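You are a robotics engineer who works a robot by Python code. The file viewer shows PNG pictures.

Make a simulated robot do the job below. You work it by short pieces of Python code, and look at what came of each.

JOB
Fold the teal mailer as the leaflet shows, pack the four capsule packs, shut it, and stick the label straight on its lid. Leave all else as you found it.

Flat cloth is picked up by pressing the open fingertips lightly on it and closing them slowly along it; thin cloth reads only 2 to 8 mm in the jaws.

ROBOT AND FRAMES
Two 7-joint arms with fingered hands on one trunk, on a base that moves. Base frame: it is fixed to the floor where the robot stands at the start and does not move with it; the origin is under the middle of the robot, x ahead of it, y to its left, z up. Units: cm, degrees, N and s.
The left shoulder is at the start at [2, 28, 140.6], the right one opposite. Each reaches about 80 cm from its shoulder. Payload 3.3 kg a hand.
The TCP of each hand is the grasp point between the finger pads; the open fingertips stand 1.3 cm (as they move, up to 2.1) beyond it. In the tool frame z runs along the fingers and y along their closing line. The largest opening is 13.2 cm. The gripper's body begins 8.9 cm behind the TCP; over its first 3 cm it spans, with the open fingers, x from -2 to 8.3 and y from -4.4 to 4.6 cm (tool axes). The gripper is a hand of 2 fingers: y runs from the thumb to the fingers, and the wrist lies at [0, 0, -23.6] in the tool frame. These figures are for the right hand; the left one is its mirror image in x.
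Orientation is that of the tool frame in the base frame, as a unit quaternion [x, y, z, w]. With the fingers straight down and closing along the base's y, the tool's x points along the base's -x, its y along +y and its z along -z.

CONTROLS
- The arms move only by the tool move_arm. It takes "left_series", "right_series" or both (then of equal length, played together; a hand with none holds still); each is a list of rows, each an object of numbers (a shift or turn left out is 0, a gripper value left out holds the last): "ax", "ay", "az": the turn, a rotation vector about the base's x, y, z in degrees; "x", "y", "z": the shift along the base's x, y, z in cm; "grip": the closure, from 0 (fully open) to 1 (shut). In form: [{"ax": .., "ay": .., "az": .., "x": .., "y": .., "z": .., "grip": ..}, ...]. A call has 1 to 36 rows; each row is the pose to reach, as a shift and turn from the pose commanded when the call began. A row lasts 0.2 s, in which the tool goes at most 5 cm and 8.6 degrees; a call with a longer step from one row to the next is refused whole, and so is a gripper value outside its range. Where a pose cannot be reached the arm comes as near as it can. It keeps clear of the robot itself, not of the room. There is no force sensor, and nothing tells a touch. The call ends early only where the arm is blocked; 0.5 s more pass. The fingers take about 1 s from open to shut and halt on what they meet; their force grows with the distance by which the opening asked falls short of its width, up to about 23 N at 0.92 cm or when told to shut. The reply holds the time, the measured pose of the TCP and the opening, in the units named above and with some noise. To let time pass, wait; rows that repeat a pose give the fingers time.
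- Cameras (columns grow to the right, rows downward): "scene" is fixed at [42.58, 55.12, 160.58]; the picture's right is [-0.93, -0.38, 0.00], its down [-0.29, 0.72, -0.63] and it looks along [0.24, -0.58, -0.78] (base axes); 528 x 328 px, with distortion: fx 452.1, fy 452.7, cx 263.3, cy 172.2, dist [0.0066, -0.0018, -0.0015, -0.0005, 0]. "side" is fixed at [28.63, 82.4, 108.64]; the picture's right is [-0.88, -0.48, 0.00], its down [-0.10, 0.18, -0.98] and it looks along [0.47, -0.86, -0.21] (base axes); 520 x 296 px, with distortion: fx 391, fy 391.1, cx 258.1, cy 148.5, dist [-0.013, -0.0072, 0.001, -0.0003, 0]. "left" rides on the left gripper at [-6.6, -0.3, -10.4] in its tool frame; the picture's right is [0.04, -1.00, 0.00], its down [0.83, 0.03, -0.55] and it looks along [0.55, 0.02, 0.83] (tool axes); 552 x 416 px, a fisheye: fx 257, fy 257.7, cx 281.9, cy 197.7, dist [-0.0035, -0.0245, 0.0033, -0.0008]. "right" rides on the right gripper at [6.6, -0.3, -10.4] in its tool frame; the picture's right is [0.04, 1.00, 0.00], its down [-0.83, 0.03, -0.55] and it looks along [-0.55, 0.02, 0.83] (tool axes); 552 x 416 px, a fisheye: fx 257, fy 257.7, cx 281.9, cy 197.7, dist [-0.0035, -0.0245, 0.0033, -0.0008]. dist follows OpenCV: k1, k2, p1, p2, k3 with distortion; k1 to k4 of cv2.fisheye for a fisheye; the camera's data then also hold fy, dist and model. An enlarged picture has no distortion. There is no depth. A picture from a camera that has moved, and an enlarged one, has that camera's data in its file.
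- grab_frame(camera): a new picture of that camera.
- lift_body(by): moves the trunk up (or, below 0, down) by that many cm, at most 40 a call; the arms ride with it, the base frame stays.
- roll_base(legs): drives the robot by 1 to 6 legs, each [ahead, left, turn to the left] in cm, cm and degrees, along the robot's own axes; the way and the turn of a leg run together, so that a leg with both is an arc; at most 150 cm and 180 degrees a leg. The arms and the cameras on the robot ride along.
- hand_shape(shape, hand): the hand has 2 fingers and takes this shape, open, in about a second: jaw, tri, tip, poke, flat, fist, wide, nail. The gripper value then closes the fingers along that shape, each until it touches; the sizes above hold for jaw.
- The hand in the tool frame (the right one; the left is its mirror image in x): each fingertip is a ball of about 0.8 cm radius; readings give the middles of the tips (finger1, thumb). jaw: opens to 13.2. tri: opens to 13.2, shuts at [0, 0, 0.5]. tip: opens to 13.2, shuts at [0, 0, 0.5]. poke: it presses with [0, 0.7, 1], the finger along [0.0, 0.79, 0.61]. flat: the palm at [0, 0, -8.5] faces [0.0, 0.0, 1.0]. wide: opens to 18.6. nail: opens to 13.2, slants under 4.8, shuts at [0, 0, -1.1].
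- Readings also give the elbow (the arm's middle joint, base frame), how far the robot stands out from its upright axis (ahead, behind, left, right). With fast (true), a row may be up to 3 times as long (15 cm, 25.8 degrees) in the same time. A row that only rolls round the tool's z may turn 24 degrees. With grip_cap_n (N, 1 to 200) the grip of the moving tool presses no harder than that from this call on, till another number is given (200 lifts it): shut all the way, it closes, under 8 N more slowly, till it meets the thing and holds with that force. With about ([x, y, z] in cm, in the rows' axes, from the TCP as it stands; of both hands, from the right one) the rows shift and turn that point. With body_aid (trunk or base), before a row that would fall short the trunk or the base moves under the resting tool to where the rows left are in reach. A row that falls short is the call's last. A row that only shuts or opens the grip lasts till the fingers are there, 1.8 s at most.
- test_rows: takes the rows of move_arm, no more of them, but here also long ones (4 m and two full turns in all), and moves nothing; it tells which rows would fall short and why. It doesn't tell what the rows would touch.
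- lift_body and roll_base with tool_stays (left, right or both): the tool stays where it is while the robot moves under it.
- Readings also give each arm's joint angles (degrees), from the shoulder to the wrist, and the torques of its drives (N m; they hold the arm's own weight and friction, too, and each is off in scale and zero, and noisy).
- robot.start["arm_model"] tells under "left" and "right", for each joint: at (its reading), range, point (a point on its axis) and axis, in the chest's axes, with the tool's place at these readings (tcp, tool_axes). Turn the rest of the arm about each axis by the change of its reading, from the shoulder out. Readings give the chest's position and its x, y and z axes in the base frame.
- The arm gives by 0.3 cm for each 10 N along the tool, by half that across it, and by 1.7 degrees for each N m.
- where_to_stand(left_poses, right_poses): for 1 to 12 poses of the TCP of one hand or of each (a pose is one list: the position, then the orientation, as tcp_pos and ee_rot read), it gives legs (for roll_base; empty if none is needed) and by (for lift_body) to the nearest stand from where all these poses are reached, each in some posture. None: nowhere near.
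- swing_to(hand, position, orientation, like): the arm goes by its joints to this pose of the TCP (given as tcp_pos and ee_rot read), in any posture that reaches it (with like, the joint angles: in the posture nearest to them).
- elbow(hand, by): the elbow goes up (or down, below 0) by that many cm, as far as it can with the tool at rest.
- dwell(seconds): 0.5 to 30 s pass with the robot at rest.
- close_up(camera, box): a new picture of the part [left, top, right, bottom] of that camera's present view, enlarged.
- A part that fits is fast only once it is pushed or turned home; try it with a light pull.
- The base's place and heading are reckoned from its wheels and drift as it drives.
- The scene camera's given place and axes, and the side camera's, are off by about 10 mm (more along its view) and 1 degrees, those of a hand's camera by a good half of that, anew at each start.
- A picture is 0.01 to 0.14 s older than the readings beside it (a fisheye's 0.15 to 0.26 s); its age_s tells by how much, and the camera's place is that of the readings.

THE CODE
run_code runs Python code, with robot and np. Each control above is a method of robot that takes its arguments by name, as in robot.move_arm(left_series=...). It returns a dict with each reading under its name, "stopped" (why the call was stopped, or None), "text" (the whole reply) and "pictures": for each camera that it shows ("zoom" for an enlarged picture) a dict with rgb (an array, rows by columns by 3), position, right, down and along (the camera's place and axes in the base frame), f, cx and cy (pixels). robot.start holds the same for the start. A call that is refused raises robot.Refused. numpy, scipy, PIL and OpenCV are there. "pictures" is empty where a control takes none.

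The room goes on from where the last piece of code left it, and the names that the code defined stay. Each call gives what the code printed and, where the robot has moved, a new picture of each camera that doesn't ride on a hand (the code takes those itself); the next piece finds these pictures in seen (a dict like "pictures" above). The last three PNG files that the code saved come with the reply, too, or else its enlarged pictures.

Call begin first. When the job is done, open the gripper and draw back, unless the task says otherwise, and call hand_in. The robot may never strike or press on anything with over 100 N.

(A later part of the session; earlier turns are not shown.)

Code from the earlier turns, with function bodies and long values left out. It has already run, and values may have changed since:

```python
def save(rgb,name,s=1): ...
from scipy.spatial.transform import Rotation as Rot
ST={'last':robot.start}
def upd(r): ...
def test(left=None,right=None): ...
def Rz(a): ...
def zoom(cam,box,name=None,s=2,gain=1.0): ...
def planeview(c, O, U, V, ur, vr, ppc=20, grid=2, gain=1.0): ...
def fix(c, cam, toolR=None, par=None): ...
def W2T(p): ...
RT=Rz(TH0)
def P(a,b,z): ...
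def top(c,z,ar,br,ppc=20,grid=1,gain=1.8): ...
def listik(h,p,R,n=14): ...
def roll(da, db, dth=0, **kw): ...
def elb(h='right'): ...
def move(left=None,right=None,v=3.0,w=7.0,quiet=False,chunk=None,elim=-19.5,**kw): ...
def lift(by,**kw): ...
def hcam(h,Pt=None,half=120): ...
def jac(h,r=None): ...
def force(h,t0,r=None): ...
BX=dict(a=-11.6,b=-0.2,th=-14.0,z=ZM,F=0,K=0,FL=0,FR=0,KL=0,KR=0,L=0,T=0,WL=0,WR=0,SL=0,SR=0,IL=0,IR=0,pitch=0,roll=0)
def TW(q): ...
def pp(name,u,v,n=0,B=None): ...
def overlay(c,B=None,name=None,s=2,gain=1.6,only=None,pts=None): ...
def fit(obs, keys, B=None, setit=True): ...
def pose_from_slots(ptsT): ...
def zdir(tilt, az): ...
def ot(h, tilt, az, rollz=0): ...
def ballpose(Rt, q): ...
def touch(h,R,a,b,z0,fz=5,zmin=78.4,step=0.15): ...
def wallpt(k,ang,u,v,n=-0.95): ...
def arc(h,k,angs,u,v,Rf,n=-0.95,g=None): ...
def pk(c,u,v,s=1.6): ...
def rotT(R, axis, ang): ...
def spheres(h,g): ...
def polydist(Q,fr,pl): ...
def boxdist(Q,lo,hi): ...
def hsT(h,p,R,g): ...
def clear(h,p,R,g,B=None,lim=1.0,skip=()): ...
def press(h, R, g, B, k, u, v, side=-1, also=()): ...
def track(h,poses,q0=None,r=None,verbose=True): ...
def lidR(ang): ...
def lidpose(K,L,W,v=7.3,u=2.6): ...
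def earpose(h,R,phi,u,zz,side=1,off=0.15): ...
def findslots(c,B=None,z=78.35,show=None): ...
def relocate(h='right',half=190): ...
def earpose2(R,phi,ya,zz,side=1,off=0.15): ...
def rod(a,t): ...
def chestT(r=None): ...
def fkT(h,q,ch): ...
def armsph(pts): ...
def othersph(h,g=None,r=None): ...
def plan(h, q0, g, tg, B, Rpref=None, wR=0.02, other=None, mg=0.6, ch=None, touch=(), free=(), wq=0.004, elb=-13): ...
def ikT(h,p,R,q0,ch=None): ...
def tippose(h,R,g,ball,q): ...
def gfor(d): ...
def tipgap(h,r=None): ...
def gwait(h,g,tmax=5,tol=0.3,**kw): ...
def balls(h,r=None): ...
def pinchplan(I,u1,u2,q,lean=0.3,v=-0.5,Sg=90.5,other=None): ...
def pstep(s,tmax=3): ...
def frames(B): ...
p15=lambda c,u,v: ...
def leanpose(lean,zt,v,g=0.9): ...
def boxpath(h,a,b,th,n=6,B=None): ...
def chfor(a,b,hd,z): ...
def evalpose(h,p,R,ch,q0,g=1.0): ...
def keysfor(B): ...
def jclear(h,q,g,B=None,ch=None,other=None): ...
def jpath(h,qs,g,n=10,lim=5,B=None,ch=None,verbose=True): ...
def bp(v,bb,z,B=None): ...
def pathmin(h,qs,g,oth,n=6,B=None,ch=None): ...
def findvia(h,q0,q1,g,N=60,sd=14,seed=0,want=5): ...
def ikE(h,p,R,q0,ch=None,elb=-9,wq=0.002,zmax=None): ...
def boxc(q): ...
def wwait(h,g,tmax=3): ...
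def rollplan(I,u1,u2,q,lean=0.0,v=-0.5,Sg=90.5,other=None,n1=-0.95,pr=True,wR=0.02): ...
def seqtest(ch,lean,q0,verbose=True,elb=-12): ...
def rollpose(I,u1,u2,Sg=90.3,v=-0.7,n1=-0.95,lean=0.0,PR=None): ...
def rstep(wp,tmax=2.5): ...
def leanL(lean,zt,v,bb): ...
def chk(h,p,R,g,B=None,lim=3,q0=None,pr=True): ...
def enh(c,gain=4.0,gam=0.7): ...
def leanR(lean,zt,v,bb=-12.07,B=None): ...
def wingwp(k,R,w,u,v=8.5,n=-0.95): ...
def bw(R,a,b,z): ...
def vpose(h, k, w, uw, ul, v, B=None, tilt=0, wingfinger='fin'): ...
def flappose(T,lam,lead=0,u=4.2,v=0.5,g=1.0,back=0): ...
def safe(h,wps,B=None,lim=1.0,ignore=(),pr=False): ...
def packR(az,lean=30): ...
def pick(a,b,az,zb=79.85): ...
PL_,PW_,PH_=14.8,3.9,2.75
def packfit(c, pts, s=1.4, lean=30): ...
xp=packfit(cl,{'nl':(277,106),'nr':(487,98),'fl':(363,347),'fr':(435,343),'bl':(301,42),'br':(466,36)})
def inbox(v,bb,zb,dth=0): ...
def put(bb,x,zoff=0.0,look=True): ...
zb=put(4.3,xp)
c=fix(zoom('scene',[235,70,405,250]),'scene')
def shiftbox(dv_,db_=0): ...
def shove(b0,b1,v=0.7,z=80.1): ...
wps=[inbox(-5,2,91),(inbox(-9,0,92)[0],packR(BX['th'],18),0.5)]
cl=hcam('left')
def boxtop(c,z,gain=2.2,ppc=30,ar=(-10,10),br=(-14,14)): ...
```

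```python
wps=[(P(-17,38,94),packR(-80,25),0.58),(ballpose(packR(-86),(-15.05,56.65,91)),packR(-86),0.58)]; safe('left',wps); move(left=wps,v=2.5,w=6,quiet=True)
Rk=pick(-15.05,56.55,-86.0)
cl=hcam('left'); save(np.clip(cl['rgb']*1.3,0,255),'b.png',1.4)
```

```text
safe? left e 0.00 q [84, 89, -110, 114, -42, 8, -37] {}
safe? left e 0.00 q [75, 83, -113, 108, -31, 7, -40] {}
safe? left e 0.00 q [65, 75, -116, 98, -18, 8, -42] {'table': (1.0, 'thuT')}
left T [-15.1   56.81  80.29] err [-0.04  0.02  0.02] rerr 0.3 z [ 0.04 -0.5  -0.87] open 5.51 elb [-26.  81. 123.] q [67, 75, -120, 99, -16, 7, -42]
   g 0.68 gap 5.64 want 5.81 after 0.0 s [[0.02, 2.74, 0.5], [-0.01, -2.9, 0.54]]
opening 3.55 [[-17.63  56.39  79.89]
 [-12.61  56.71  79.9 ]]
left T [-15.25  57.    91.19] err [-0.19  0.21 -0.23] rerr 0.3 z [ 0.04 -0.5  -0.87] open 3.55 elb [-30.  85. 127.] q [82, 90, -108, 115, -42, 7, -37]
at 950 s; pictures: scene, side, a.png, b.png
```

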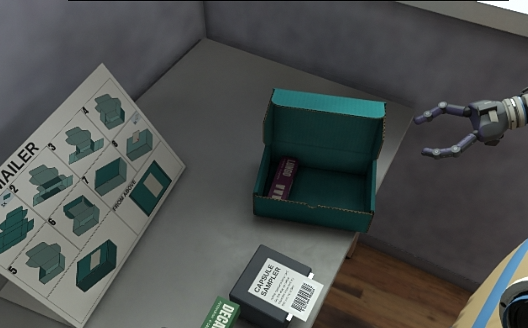

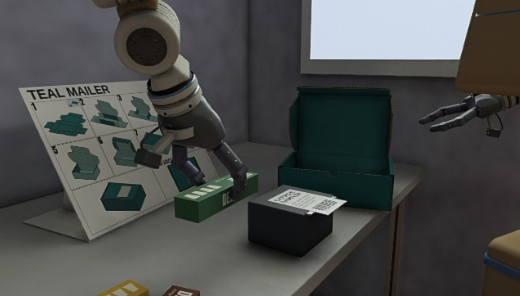

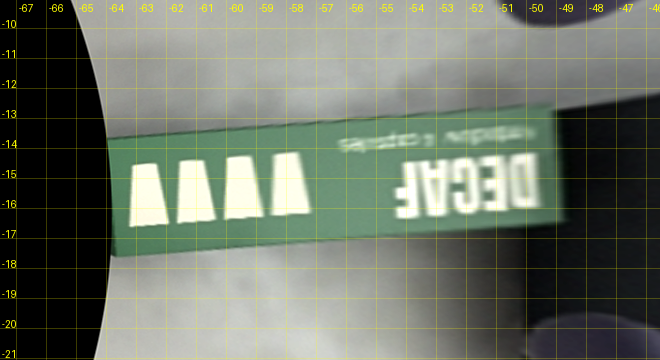

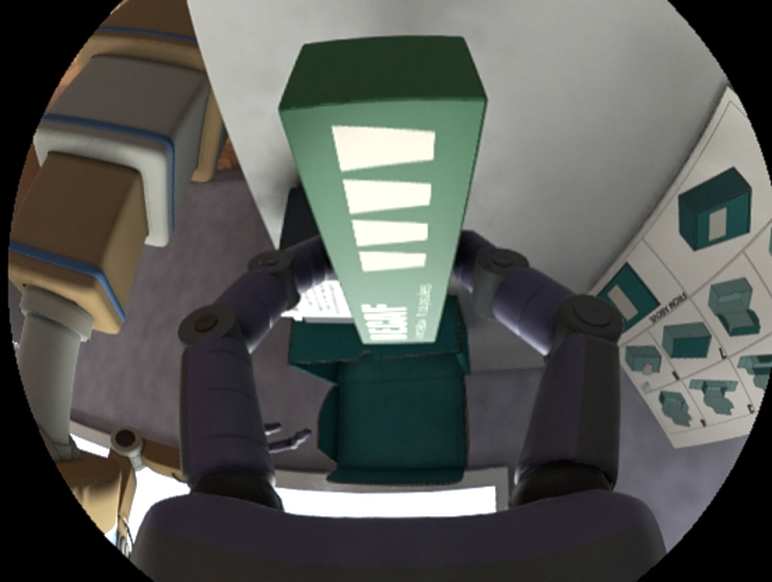

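```python
xp=packfit(cl,{'nl':(279,108),'nr':(487,100),'fl':(363,344),'fr':(436,341),'bl':(303,43),'br':(465,37)})
wps=[(ballpose(Rk,(-15,42,91.5)),packR(-80),None),inbox(-12,0.3,91),inbox(-4,0.3,90)]
safe('left',wps); move(left=wps,v=2,w=5)
zb=put(0.2,xp,look=True)
gwait('left',0.66,tmax=1.5)
move(left=[inbox(0,0.0,zb+3.8)],v=0.8,quiet=True)
shove(-4.9,0.0,v=0.9)
wps=[inbox(-5,0,91),(inbox(-9,0,92)[0],packR(BX['th'],18),0.2)]; safe('left',wps); move(left=wps,v=1.5)
cl=hcam('left'); overlay(cl,name='b.png',s=1.4,gain=2.2); boxtop(cl,81.1).save('c.png')
```

```text
pack in hand: xyz [-0.03 -0.06 -0.17] rot [-0.4 -0.1  0.3] res 0.04
safe? left e 0.00 q [80, 15, -101, 84, -47, -20, 18] {}
left T [-15.66  17.66  90.54] err [-0.07 -0.05  0.12] rerr 0.2 z [ 0.16 -0.47 -0.87] open 3.53 elb [-18.  51. 123.] q [83, 15, -105, 88, -45, -19, 22]
safe? left e 0.00 q [71, 0, -111, 54, -32, -9, 8] {'base': (1.3, 'finT'), 'F': (1.1, 'cam'), 'T': (3.1, 'bump'), 'table': (1.6, 'finT')}
left T [-14.31  13.4   80.49] err [-0.11 -0.02  0.13] rerr 0.2 z [ 0.16 -0.47 -0.87] open 3.57 elb [-22.  46. 116.] q [70, 0, -110, 54, -32, -10, 6]
[-0.54 -0.32 -2.12] [[0.48, -2.43, 80.1], [0.46, 2.67, 80.11]]
   g 0.66 gap 6.06 want 6.07 after 0.0 s [[0.05, 2.99, 0.51], [0.01, -3.07, 0.53]]
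safe? left e 0.00 q [76, 1, -109, 62, -37, -12, 13] {'base': (1.0, 'finT'), 'F': (0.4, 'cam'), 'FR': (2.0, 'fin1'), 'KR': (2.6, 'fin1'), 'SR': (2.3, 'fin1'), 'PR': (1.7, 'fin1'), 'IR': (1.7, 'fin1'), 'table': (1.3, 'finT')}
safe? left e 0.00 q [90, 13, -104, 90, -60, -10, 30] {}
left T [-17.54  22.38  92.27] err [-0.08  0.03 -0.15] rerr 0.4 z [ 0.1  -0.29 -0.95] open 9.68 elb [-18.  51. 127.] q [89, 14, -102, 91, -62, -12, 31]
at 975 s; pictures: scene, side, a.png, b.png, c.png
```

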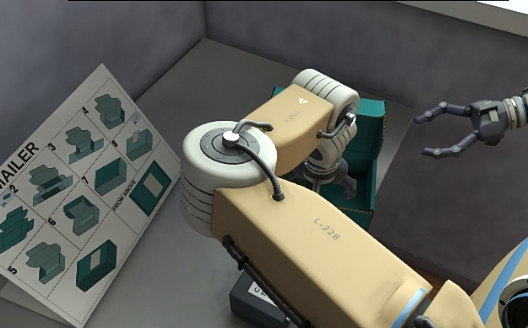

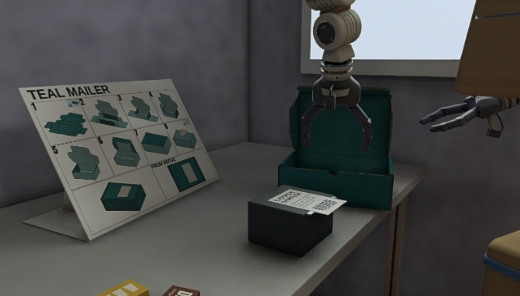

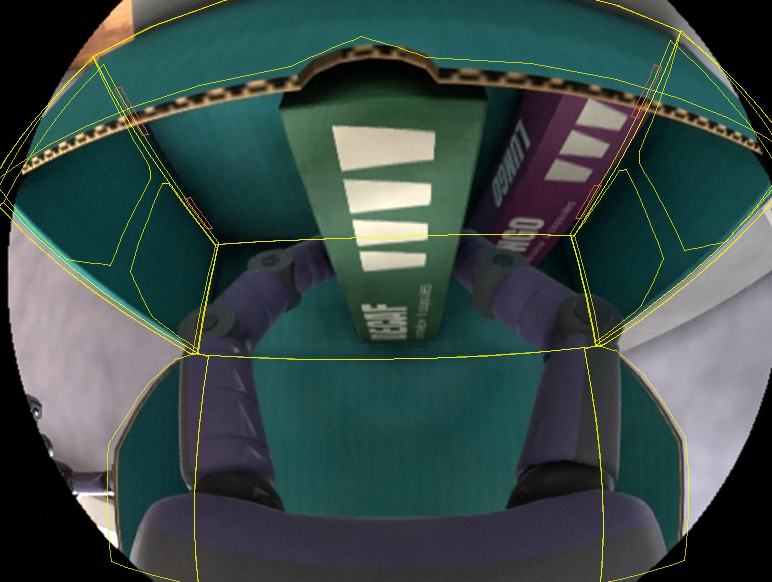

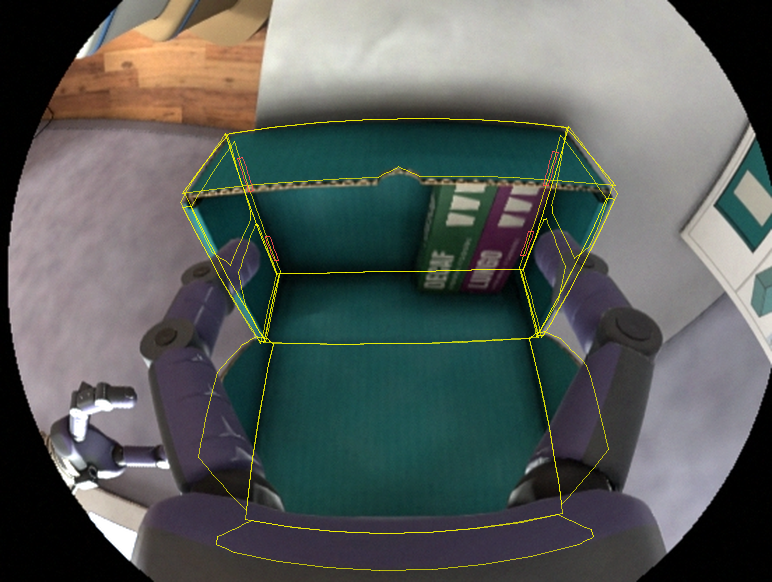

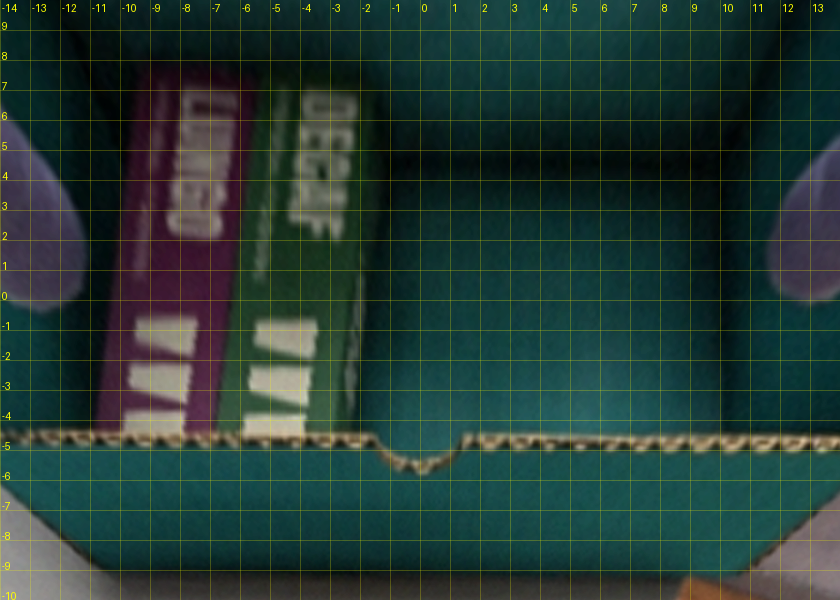

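```python
shiftbox(0.3)
def drag(ball,v0,b0,v1,b1,g=0.25,ztop=81.1,fz=2.5,lean=30):
    A_=RT.apply(Rz(BX['th']).apply([1,0,0])); R=Rot.from_rotvec(np.radians(9 if ball=='fin' else -9)*A_)*packR(BX['th'],lean)
    w=lambda v,bb,z:(tippose('left',R,g,ball,W2T(bp(v,bb,z))),R,g)
    z=ztop+0.8+0.55; wps=[w(v0,b0,z+4),w(v0,b0,z)]; safe('left',wps+[w(v1,b1,z-0.5)],ignore=('base','table'),lim=0.3)
    move(left=wps[:1],v=1.5,quiet=True); gwait('left',g,tmax=1); move(left=wps[1:],v=0.8,quiet=True); upd(robot.dwell(seconds=0.5))
    t0=np.array(ST['last']['left_joint torques']); i=0 if ball=='fin' else 1
    while z>ztop+0.3:
        z-=0.1; move(left=[w(v0,b0,z)],quiet=True); f=force('left',t0); print('  %.2f'%z,f,np.round([boxc(b) for b in balls('left')],2).tolist())
        if -f[2]>fz: break
    move(left=[w(v1,b1,z)],v=0.25,quiet=True); print('  end',force('left',t0),np.round(boxc(balls('left')[i]),2))
    move(left=[w(v1,b1,z+3.5)],v=0.8,quiet=True)
def lookin(name='c.png'):
    wps=[(inbox(-5,0,91)[0],packR(BX['th'],26),0.2),(inbox(-5.5,0,93)[0],packR(BX['th'],8),0.1)]; safe('left',wps,lim=0.5); move(left=wps,v=1.5,quiet=True)
    c=hcam('left'); overlay(c,name='b.png',s=1.4,gain=2.2); boxtop(c,81.1,gain=2.8).save(name); return c
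drag('thu',-3.5,8.6,-3.3,7.7)
wps=[inbox(-5,0,91),(inbox(-9,0,92)[0],packR(BX['th'],12),0.2)]; safe('left',wps); move(left=wps,v=1.5)
cl=hcam('left'); overlay(cl,name='b.png',s=1.4,gain=2.2); boxtop(cl,81.1,gain=2.8).save('c.png')
```

```text
safe? left e 0.00 q [73, 12, -106, 64, -34, -2, 7] {'base': (2.8, 'thuT'), 'F': (1.3, 'thu1'), 'FL': (1.9, 'thu1'), 'SL': (2.0, 'thu1'), 'PL': (1.4, 'thu1'), 'IL': (1.4, 'thu1'), 'table': (3.1, 'thuT')}
   g 0.25 gap 11.64 want 11.50 after 0.0 s [[0.07, 5.8, 0.51], [0.04, -5.84, 0.48]]
  82.35 [-0.02 -0.62 -1.61] [[-3.4, -2.82, 84.14], [-3.43, 8.69, 82.36]]
  82.25 [ 0.44 -1.71 -2.81] [[-3.4, -2.83, 84.04], [-3.43, 8.68, 82.26]]
  end [-0.37 -1.1  -1.9 ] [-3.47  7.9  82.28]
safe? left e 0.00 q [90, 7, -103, 79, -66, -4, 27] {}
left T [-17.48  22.14  92.31] err [-0.12  0.07 -0.11] rerr 0.4 z [ 0.06 -0.19 -0.98] open 10.23 elb [-19.  48. 127.] q [90, 8, -102, 81, -67, -4, 28]
at 985 s; pictures: scene, side, b.png, c.png
```

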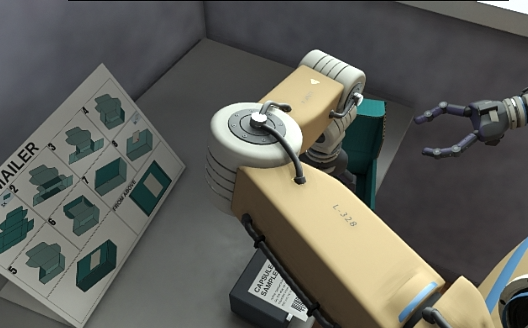

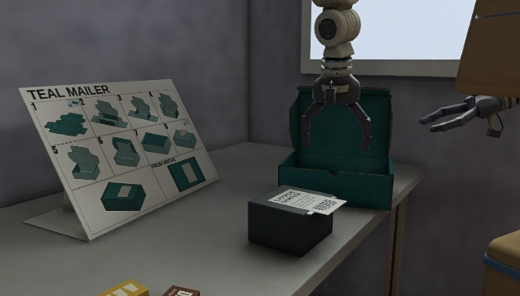

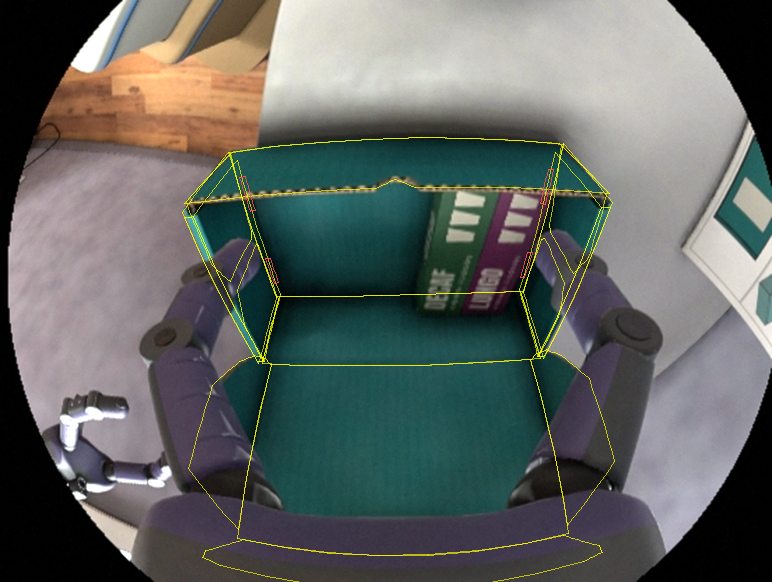

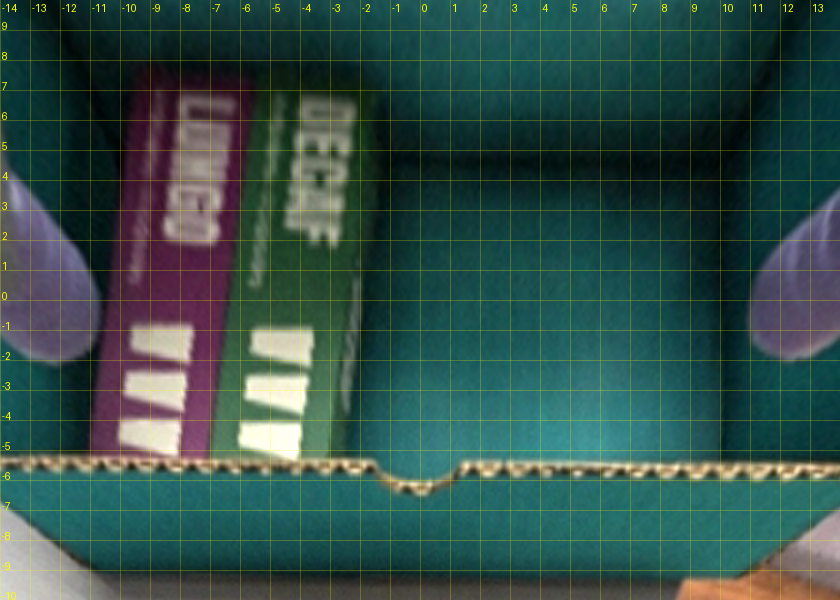

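```python
def drag(ball,v0,b0,v1,b1,g=0.25,z=81.93,lean=30):
    A_=RT.apply(Rz(BX['th']).apply([1,0,0])); R=Rot.from_rotvec(np.radians(9 if ball=='fin' else -9)*A_)*packR(BX['th'],lean)
    w=lambda v,bb,z:(tippose('left',R,g,ball,W2T(bp(v,bb,z))),R,g)
    wps=[w(v0,b0,z+6),w(v0,b0,z+0.7)]; safe('left',wps+[w(v1,b1,z)],ignore=('base','table'),lim=0.3)
    move(left=wps[:1],v=1.5,quiet=True); gwait('left',g,tmax=1); move(left=wps[1:],v=0.8,quiet=True); upd(robot.dwell(seconds=0.5))
    t0=np.array(ST['last']['left_joint torques']); i=0 if ball=='fin' else 1
    move(left=[w(v0,b0,z)],v=0.2,quiet=True); print('  down',force('left',t0),np.round(boxc(balls('left')[i]),2))
    move(left=[w(v1,b1,z)],v=0.25,quiet=True); print('  end',force('left',t0),np.round(boxc(balls('left')[i]),2))
    move(left=[w(v1,b1,z+3.5)],v=0.8,quiet=True)
def lookin():
    wps=[(inbox(-5,0,91)[0],packR(BX['th'],26),0.2),(inbox(-9,0,92)[0],packR(BX['th'],12),0.2)]; safe('left',wps,lim=0.5); move(left=wps,v=1.5,quiet=True)
    c=hcam('left'); overlay(c,name='b.png',s=1.4,gain=2.2); boxtop(c,81.1,gain=2.8).save('c.png'); return c
drag('thu',-3.5,8.7,-3.4,7.7)
cl=lookin()
```

```text
safe? left e 0.00 q [72, 12, -105, 64, -34, -3, 7] {'base': (2.8, 'thuT'), 'F': (1.2, 'thu1'), 'FL': (1.9, 'thu1'), 'SL': (1.9, 'thu1'), 'PL': (1.3, 'thu1'), 'IL': (1.3, 'thu1'), 'table': (3.1, 'thuT')}
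   g 0.25 gap 11.64 want 11.50 after 0.0 s [[-0.04, 5.8, 0.55], [-0.02, -5.84, 0.52]]
  down [ 0.14 -3.12 -7.31] [-3.48  8.87 82.16]
  end [-2.23 -0.74 -5.68] [-3.48  7.92 82.19]
safe? left e 0.00 q [90, 7, -103, 80, -66, -4, 28] {}
at 996 s; pictures: scene, side, b.png, c.png
```

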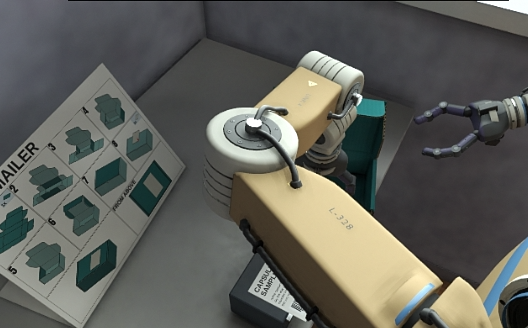

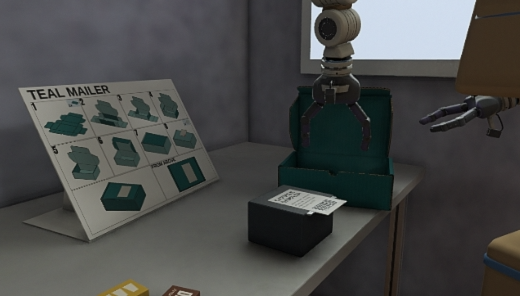

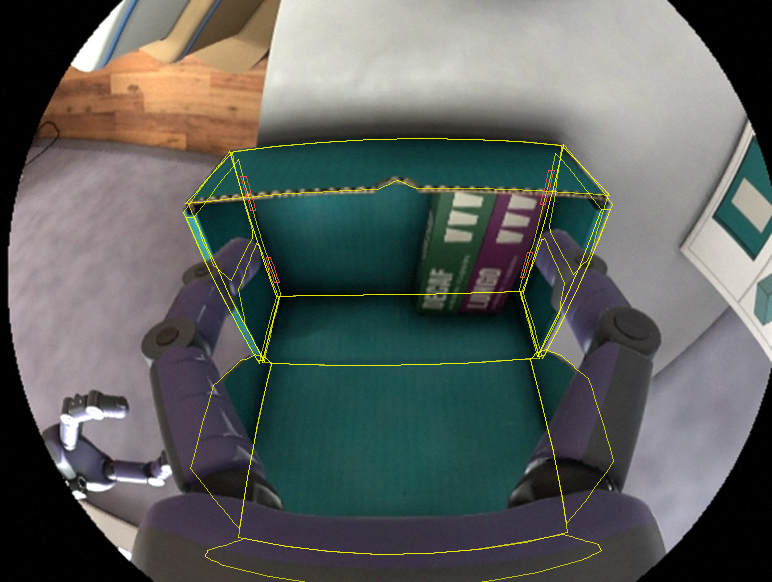

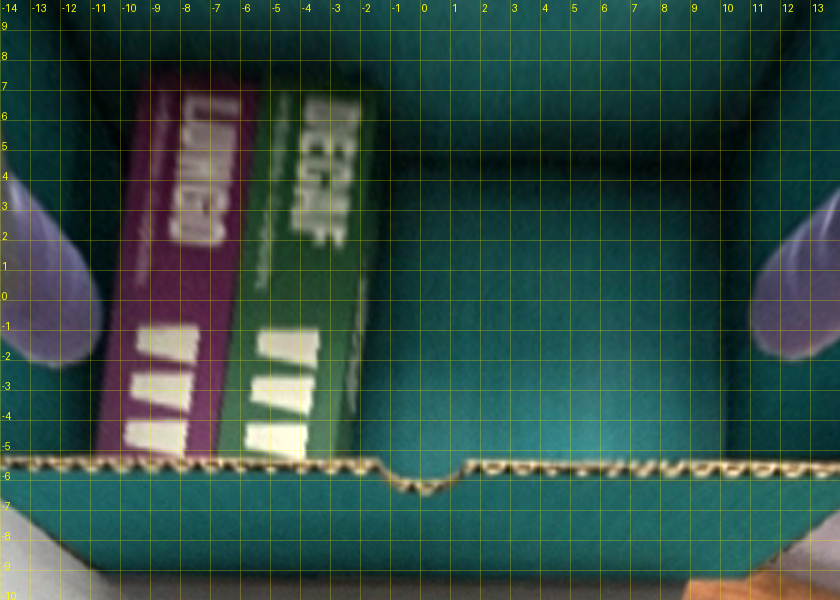

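```python
shiftbox(0,-0.1)
def hookR(ball,tilt,lean=30):
    A_=RT.apply(Rz(BX['th']).apply([1,0,0])); return Rot.from_rotvec(np.radians(tilt if ball=='fin' else -tilt)*A_)*packR(BX['th'],lean)
for g in (0.0,0.15):
  for tilt in (8,14,20):
    R=hookR('thu',tilt); p=tippose('left',R,g,'thu',W2T(bp(1,10.8,81.5))); print(g,tilt,np.round(boxc(hsT('left',p,R,g)[0][15]),1),end=''); chk('left',p,R,g,lim=1.5)
```

```text
0.0 8 [ 1.  -3.9 83.6]   [-11.   13.7  83. ] q [73, 0, -110, 41, -33, 9, 6] e 0.00 elb [-22.  45. 118.] {'FL': 'thu2 0.9', 'KL': 'thuT 0.7', 'SL': 'thu2 0.6', 'PL': 'thu1 0.6', 'IL': 'thu2 -0.0'}
0.0 14 [ 1.  -3.6 85.1]   [-10.8  13.7  83.7] q [73, -2, -112, 35, -32, 20, 7] e 0.00 elb [-22.  44. 118.] {'FL': 'thu2 0.7', 'KL': 'thu2 0.6', 'SL': 'thu2 0.4', 'PL': 'thu1 0.1', 'IL': 'thu2 -0.2'}
0.0 20 [ 1.  -3.2 86.6]   [-10.6  13.8  84.5] q [73, -4, -121, 26, -25, 34, 16] e 0.01 elb [-23.  44. 118.] {'FL': 'thu1 0.4', 'KL': 'thu2 0.4', 'SL': 'thu2 0.2', 'PL': 'thu1 -0.3', 'IL': 'thu2 -0.5'}
0.15 8 [ 1.  -1.9 83.3]   [-10.1  14.   82.8] q [73, -1, -112, 38, -32, 12, 5] e 0.00 elb [-22.  45. 118.] {'FL': 'thu1 0.6', 'KL': 'thu2 0.6', 'SL': 'thu1 0.4', 'PL': 'thu1 -0.2', 'IL': 'thu1 -0.3'}
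0.15 14 [ 1.  -1.7 84.6]   [-9.9 14.  83.5] q [73, -3, -117, 30, -29, 25, 10] e 0.01 elb [-23.  44. 118.] {'FL': 'thu1 0.2', 'KL': 'thu2 0.4', 'SL': 'thu1 -0.1', 'PL': 'thu1 -0.7', 'IL': 'thu1 -0.7'}
0.15 20 [ 1.  -1.3 85.9]   [-9.7 14.1 84.1] q [72, -6, -129, 21, -18, 40, 23] e 0.02 elb [-24.  43. 117.] {'FL': 'thu1 -0.2', 'KL': 'thu2 0.2', 'SL': 'thu1 -0.6', 'PL': 'thu1 -1.0', 'IL': 'thu1 -1.2'}
at 996 s; pictures: none, as the robot has not moved
```

```python
def hook(ball,v,b0,b1,z=81.45,tilt=-5,g=0.0):
    R=hookR(ball,tilt); w=lambda bb,zz:(tippose('left',R,g,ball,W2T(bp(v,bb,zz))),R,g); s=np.sign(b0)
    wps=[w(b0-0.5*s,88),w(b0-0.3*s,84),w(b0,82.6),w(b0,z),w(b1,z),w(b1+0.4*s,z+0.3),w(b1+0.4*s,84)]
    safe('left',wps,ignore=('base','table','IL','IR','FL','FR','KL','KR','SL','SR','PL','PR'),lim=0.3); i=0 if ball=='fin' else 1
    move(left=wps[:1],v=1.5,quiet=True); gwait('left',g,tmax=1); move(left=wps[1:3],v=0.8,quiet=True); t0=np.array(ST['last']['left_joint torques'])
    move(left=wps[3:4],v=0.25,quiet=True); print('  down',force('left',t0),np.round(boxc(balls('left')[i]),2))
    move(left=wps[4:5],v=0.25,quiet=True); print('  end',force('left',t0),np.round(boxc(balls('left')[i]),2))
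    move(left=wps[5:],v=0.8,quiet=True)
hook('thu',0.3,10.8,10.2,z=81.5)
cl=lookin()
```

```text
safe? left e 0.00 q [75, 2, -110, 58, -36, -13, 8] {'base': (1.1, 'finT'), 'F': (1.2, 'cam'), 'FL': (1.1, 'thu2'), 'KL': (0.8, 'thuT'), 'WL': (2.2, 'thuT'), 'SL': (0.7, 'thuT'), 'PL': (0.5, 'thuT'), 'IL': (0.1, 'thuT'), 'table': (1.4, 'finT')}
   g 0.00 gap 14.92 want 14.85 after 0.0 s [[0.09, 7.37, 0.45], [-0.06, -7.55, 0.47]]
  down [ 0.32  0.6  -5.19] [ 0.32 10.91 81.81]
  end [-2.87 -0.02 -3.67] [ 0.26 10.58 81.65]
safe? left e 0.00 q [90, 7, -103, 80, -66, -4, 28] {'FL': (2.3, 'thuT'), 'KL': (2.7, 'thuT'), 'SL': (2.0, 'thuT'), 'PL': (1.4, 'thuT'), 'IL': (1.4, 'thuT')}
at 1007 s; pictures: scene, side, b.png, c.png
```

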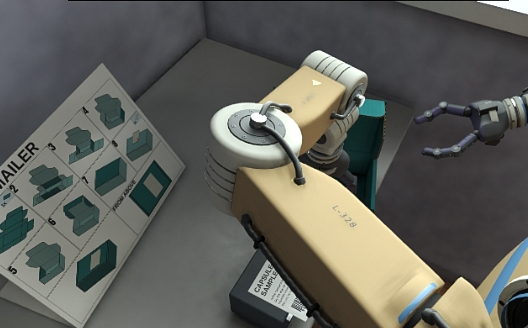

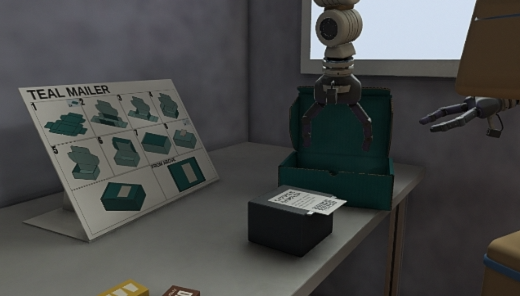

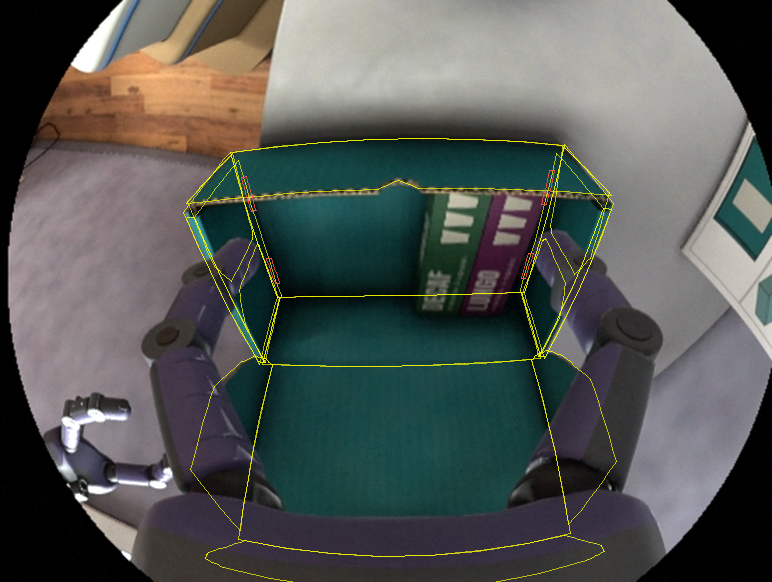

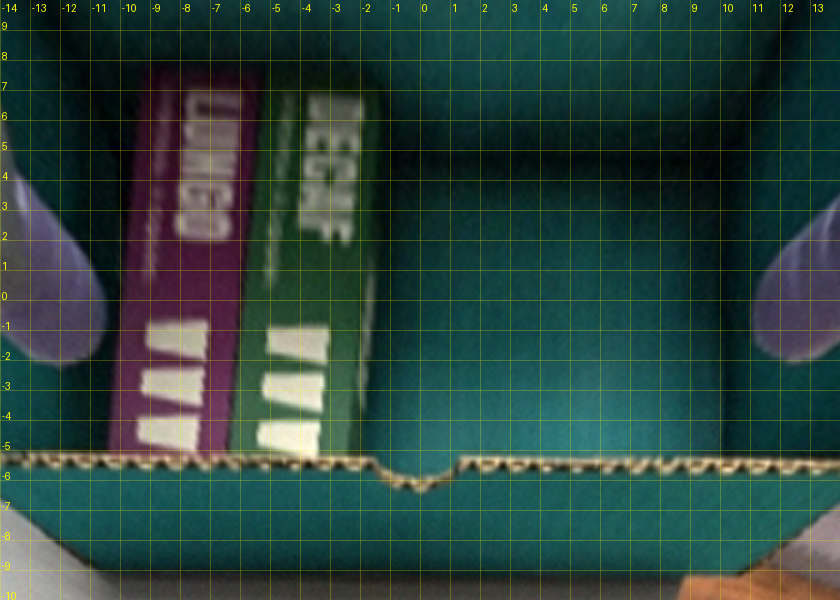

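```python
shiftbox(0.1,0.05)
hook('thu',-3.2,10.8,10.05,z=81.45)
cl=lookin()
```

```text
safe? left e 0.00 q [76, 9, -111, 72, -35, -19, 11] {'base': (1.0, 'finT'), 'F': (0.6, 'fin0'), 'FL': (0.7, 'thuT'), 'KL': (3.1, 'thuT'), 'SL': (0.7, 'thuT'), 'PL': (0.5, 'thuT'), 'IL': (0.1, 'thuT'), 'table': (1.3, 'finT')}
   g 0.00 gap 14.86 want 14.85 after 0.0 s [[-0.03, 7.38, 0.45], [-0.05, -7.48, 0.4]]
  down [ 1.42 -2.86 -7.39] [-3.31 10.86 81.67]
  end [ 0.88 -2.35 -2.8 ] [-3.38  9.94 81.46]
safe? left e 0.00 q [90, 7, -104, 79, -66, -3, 28] {'F': (2.6, 'fin1'), 'FL': (2.1, 'thuT'), 'SL': (2.1, 'thuT'), 'PL': (1.5, 'thuT'), 'IL': (1.5, 'thuT')}
at 1018 s; pictures: scene, side, b.png, c.png
```

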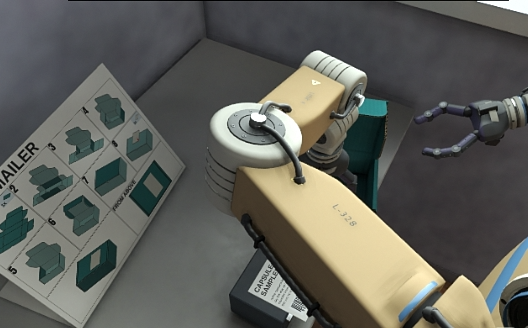

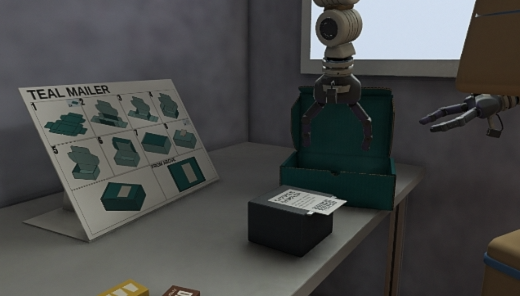

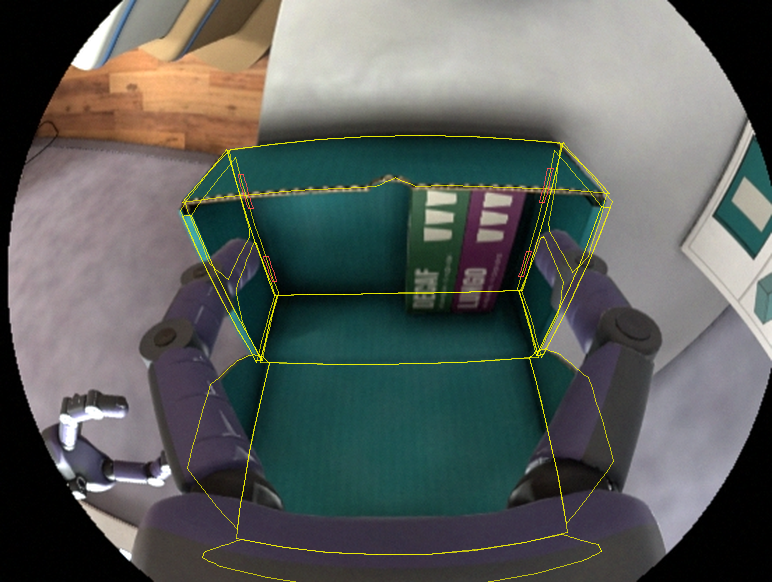

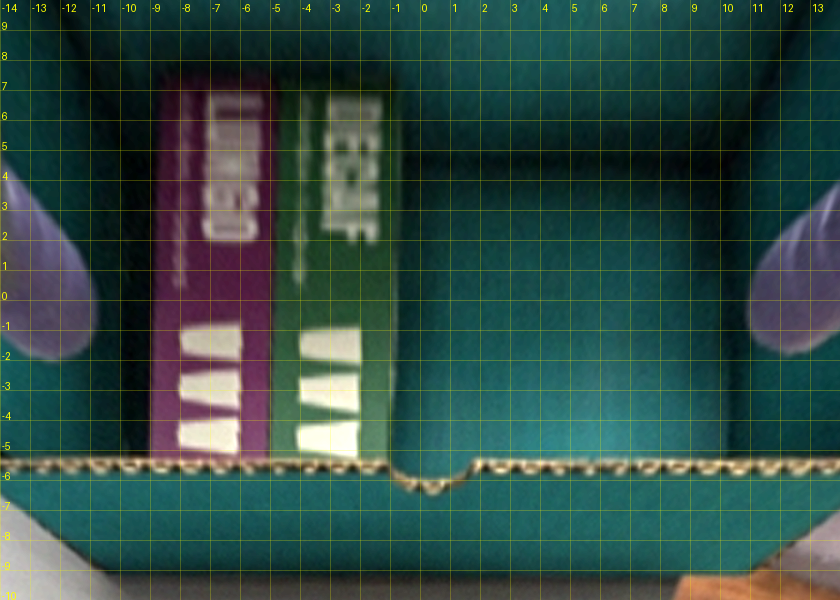

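```python
shiftbox(-0.05,-0.3)
wps=[(P(-17,38,94),packR(-80,22),0.5),(P(-15,58,93),packR(-80,18),0.5),(P(-14,76,92),packR(-80,10),0.4)]; safe('left',wps); test(left=wps); move(left=wps,v=2.5,w=6)
cl=hcam('left'); top(cl,80.75,(-27,-3),(62,88),ppc=30,gain=1.3).save('a.png')
```

```text
safe? left e 0.00 q [79, 98, -96, 99, -67, 7, -53] {}
every row is in reach
left fingertips at the last pose, as now bent (base frame): [[56.4, 56.6, 91.4], [68.5, 57.6, 91.4]]
left T [-14.    76.3   91.74] err [ 0.    0.3  -0.26] rerr 0.3 z [ 0.03 -0.17 -0.99] open 7.84 elb [-34.  87. 127.] q [85, 100, -99, 99, -70, 6, -53]
at 1025 s; pictures: scene, side, a.png
```

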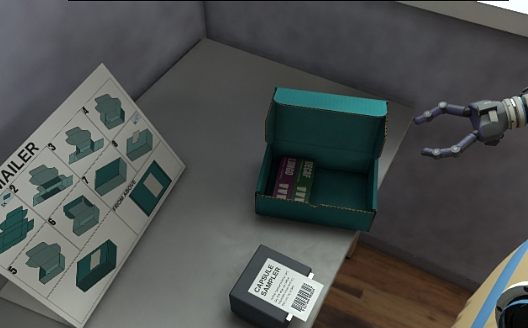

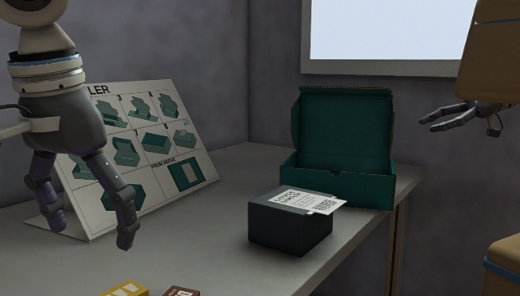

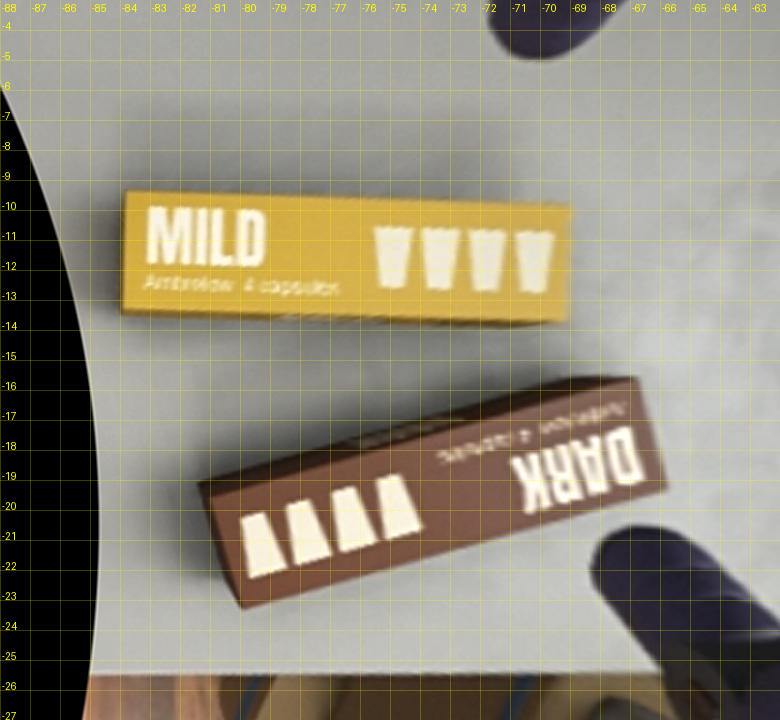

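```python
Rk=pick(-19.46,73.3,-74.3)
cl=hcam('left'); save(np.clip(cl['rgb']*1.6,0,255),'b.png',1.4)
```

```text
safe? left e 0.00 q [88, 110, -125, 102, -37, 19, -57] {}
safe? left e 0.00 q [63, 94, -130, 93, -3, 22, -47] {'table': (1.0, 'thuT')}
left T [-19.67  73.53  80.13] err [-0.14 -0.   -0.14] rerr 0.1 z [ 0.13 -0.48 -0.87] open 5.52 elb [-34.  87. 125.] q [85, 97, -148, 92, -8, 22, -50]
   g 0.68 gap 5.93 want 5.81 after 0.0 s [[-0.03, 2.93, 0.52], [0.04, -3.0, 0.49]]
opening 3.41 [[-22.06  72.64  79.68]
 [-17.16  74.    79.74]]
left T [-19.51  73.59  91.31] err [ 0.01  0.06 -0.11] rerr 0.3 z [ 0.14 -0.48 -0.87] open 3.41 elb [-42.  89. 129.] q [74, 115, -107, 108, -40, 22, -53]
at 1035 s; pictures: scene, side, a.png, b.png
```

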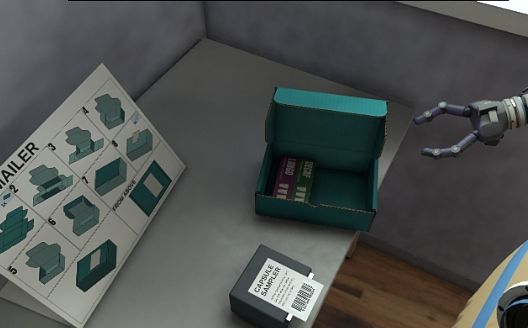

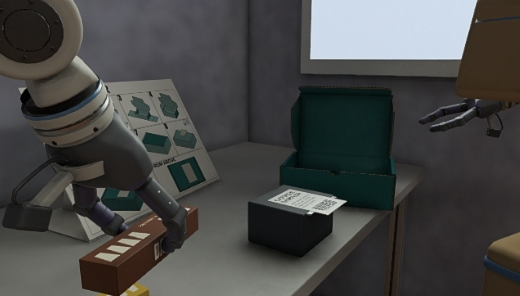

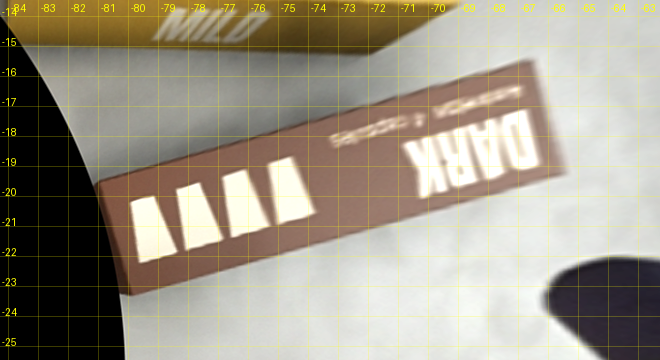

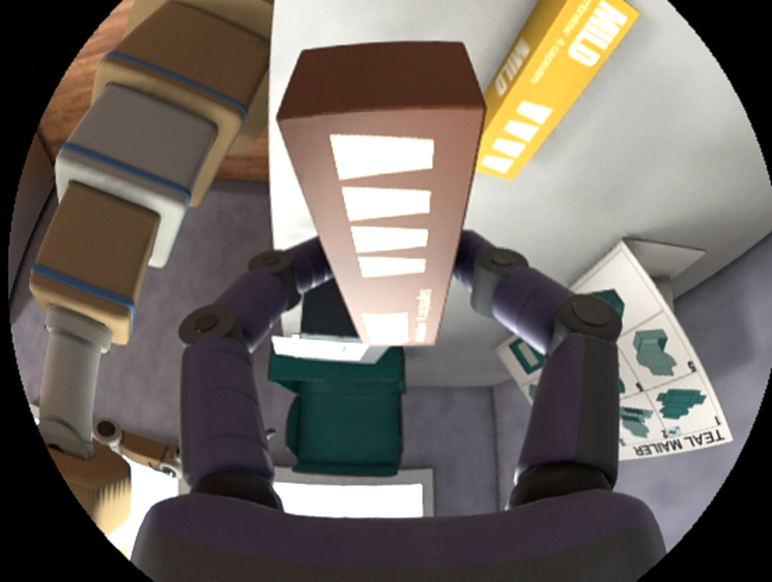

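```python
xp=packfit(cl,{'nl':(278,118),'nr':(485,108),'fl':(362,346),'fr':(436,344),'bl':(303,50),'br':(464,42)})
wps=[(ballpose(Rk,(-15,56,91.5)),packR(-78),None),(ballpose(Rk,(-15,42,91.5)),packR(-78),None),inbox(-12,-3,91),inbox(-4,-4.7,90)]
safe('left',wps); move(left=wps,v=2,w=5)
cl=hcam('left'); overlay(cl,name='a.png',s=1.4,gain=2.0)
def put(bb,x,zoff=0.0):
    v0=0.05-x[0]; zb=78.35+PH_/2-x[2]+zoff; b0=bb-x[1]; dth=-x[5]
    wps=[inbox(v0,b0,zb+9.3,dth),inbox(v0,b0,zb+4.5,dth),inbox(v0,b0,zb+0.5,dth)]
    safe('left',wps,ignore=('base','table'),lim=0.2); move(left=wps[:2],v=0.9,quiet=True)
    t0=np.array(ST['last']['left_joint torques'])
    move(left=[wps[2],inbox(v0+0.27,b0,zb+0.35,dth),inbox(v0+0.27,b0,zb+0.05,dth)],v=0.5); print(force('left',t0),np.round([boxc(b) for b in balls('left')],2).tolist())
    return zb
zb=put(-4.8,xp)
gwait('left',0.66,tmax=1.5)
move(left=[inbox(0,-4.6,zb+3.8)],v=0.8,quiet=True)
def shove2(b0,b1,v=1.1,z=80.85,lean=40):
    R=packR(BX['th'],lean); w=lambda bb,zz:(ballpose(R,W2T(bp(v,bb,zz))),R,1.0)
    wps=[w(b0,84),w(b0,z),w(b1,z),w(b1-np.sign(b1-b0)*0.7,z),w(b1-np.sign(b1-b0)*0.7,84.5)]
    safe('left',wps,ignore=('base','table'),lim=0.2)
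    move(left=wps[:1],v=1.2,w=4,quiet=True); upd(robot.dwell(seconds=0.5)); move(left=wps[1:2],v=0.8,quiet=True); move(left=wps[2:3],v=0.3,quiet=True); move(left=wps[3:],v=0.8,quiet=True)
shove2(-0.8,-4.5)
cl=lookin()
```

```text
pack in hand: xyz [ 0.08 -0.1  -0.34] rot [ 0.  -0.1  0.5] res 0.05
safe? left e 0.00 q [79, 9, -99, 88, -52, -26, 25] {}
left T [-20.51  15.73  90.5 ] err [0.05 0.04 0.08] rerr 0.2 z [ 0.16 -0.48 -0.86] open 3.39 elb [-19.  49. 122.] q [80, 10, -99, 91, -52, -27, 27]
safe? left e 0.00 q [70, -1, -107, 62, -36, -19, 11] {'base': (1.4, 'finT'), 'F': (1.4, 'cam'), 'FR': (2.3, 'fin1'), 'KR': (3.4, 'fin1'), 'T': (3.4, 'bump'), 'WR': (3.4, 'fin1'), 'SR': (2.6, 'fin1'), 'PR': (2.0, 'fin1'), 'IR': (1.9, 'fin1'), 'table': (1.7, 'finT')}
left T [-19.33  11.7   80.33] err [-0.11  0.03 -0.2 ] rerr 0.4 z [ 0.16 -0.48 -0.86] open 3.39 elb [-23.  45. 116.] q [69, -2, -108, 62, -34, -19, 11]
[ 0.09 -0.34 -2.22] [[0.13, -7.41, 79.88], [0.17, -2.32, 79.94]]
   g 0.66 gap 6.11 want 6.07 after 0.0 s [[-0.09, 2.99, 0.47], [0.06, -3.12, 0.55]]
safe? left e 0.00 q [70, 7, -107, 74, -25, -25, 8] {'base': (1.7, 'finT'), 'F': (1.1, 'cam'), 'FR': (2.5, 'fin1'), 'KR': (3.3, 'fin1'), 'SR': (2.8, 'fin1'), 'PR': (2.4, 'fin0'), 'IR': (2.1, 'fin1'), 'table': (2.0, 'finT')}
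safe? left e 0.00 q [91, 7, -103, 80, -66, -3, 29] {}
at 1060 s; pictures: scene, side, a.png, b.png, c.png
```

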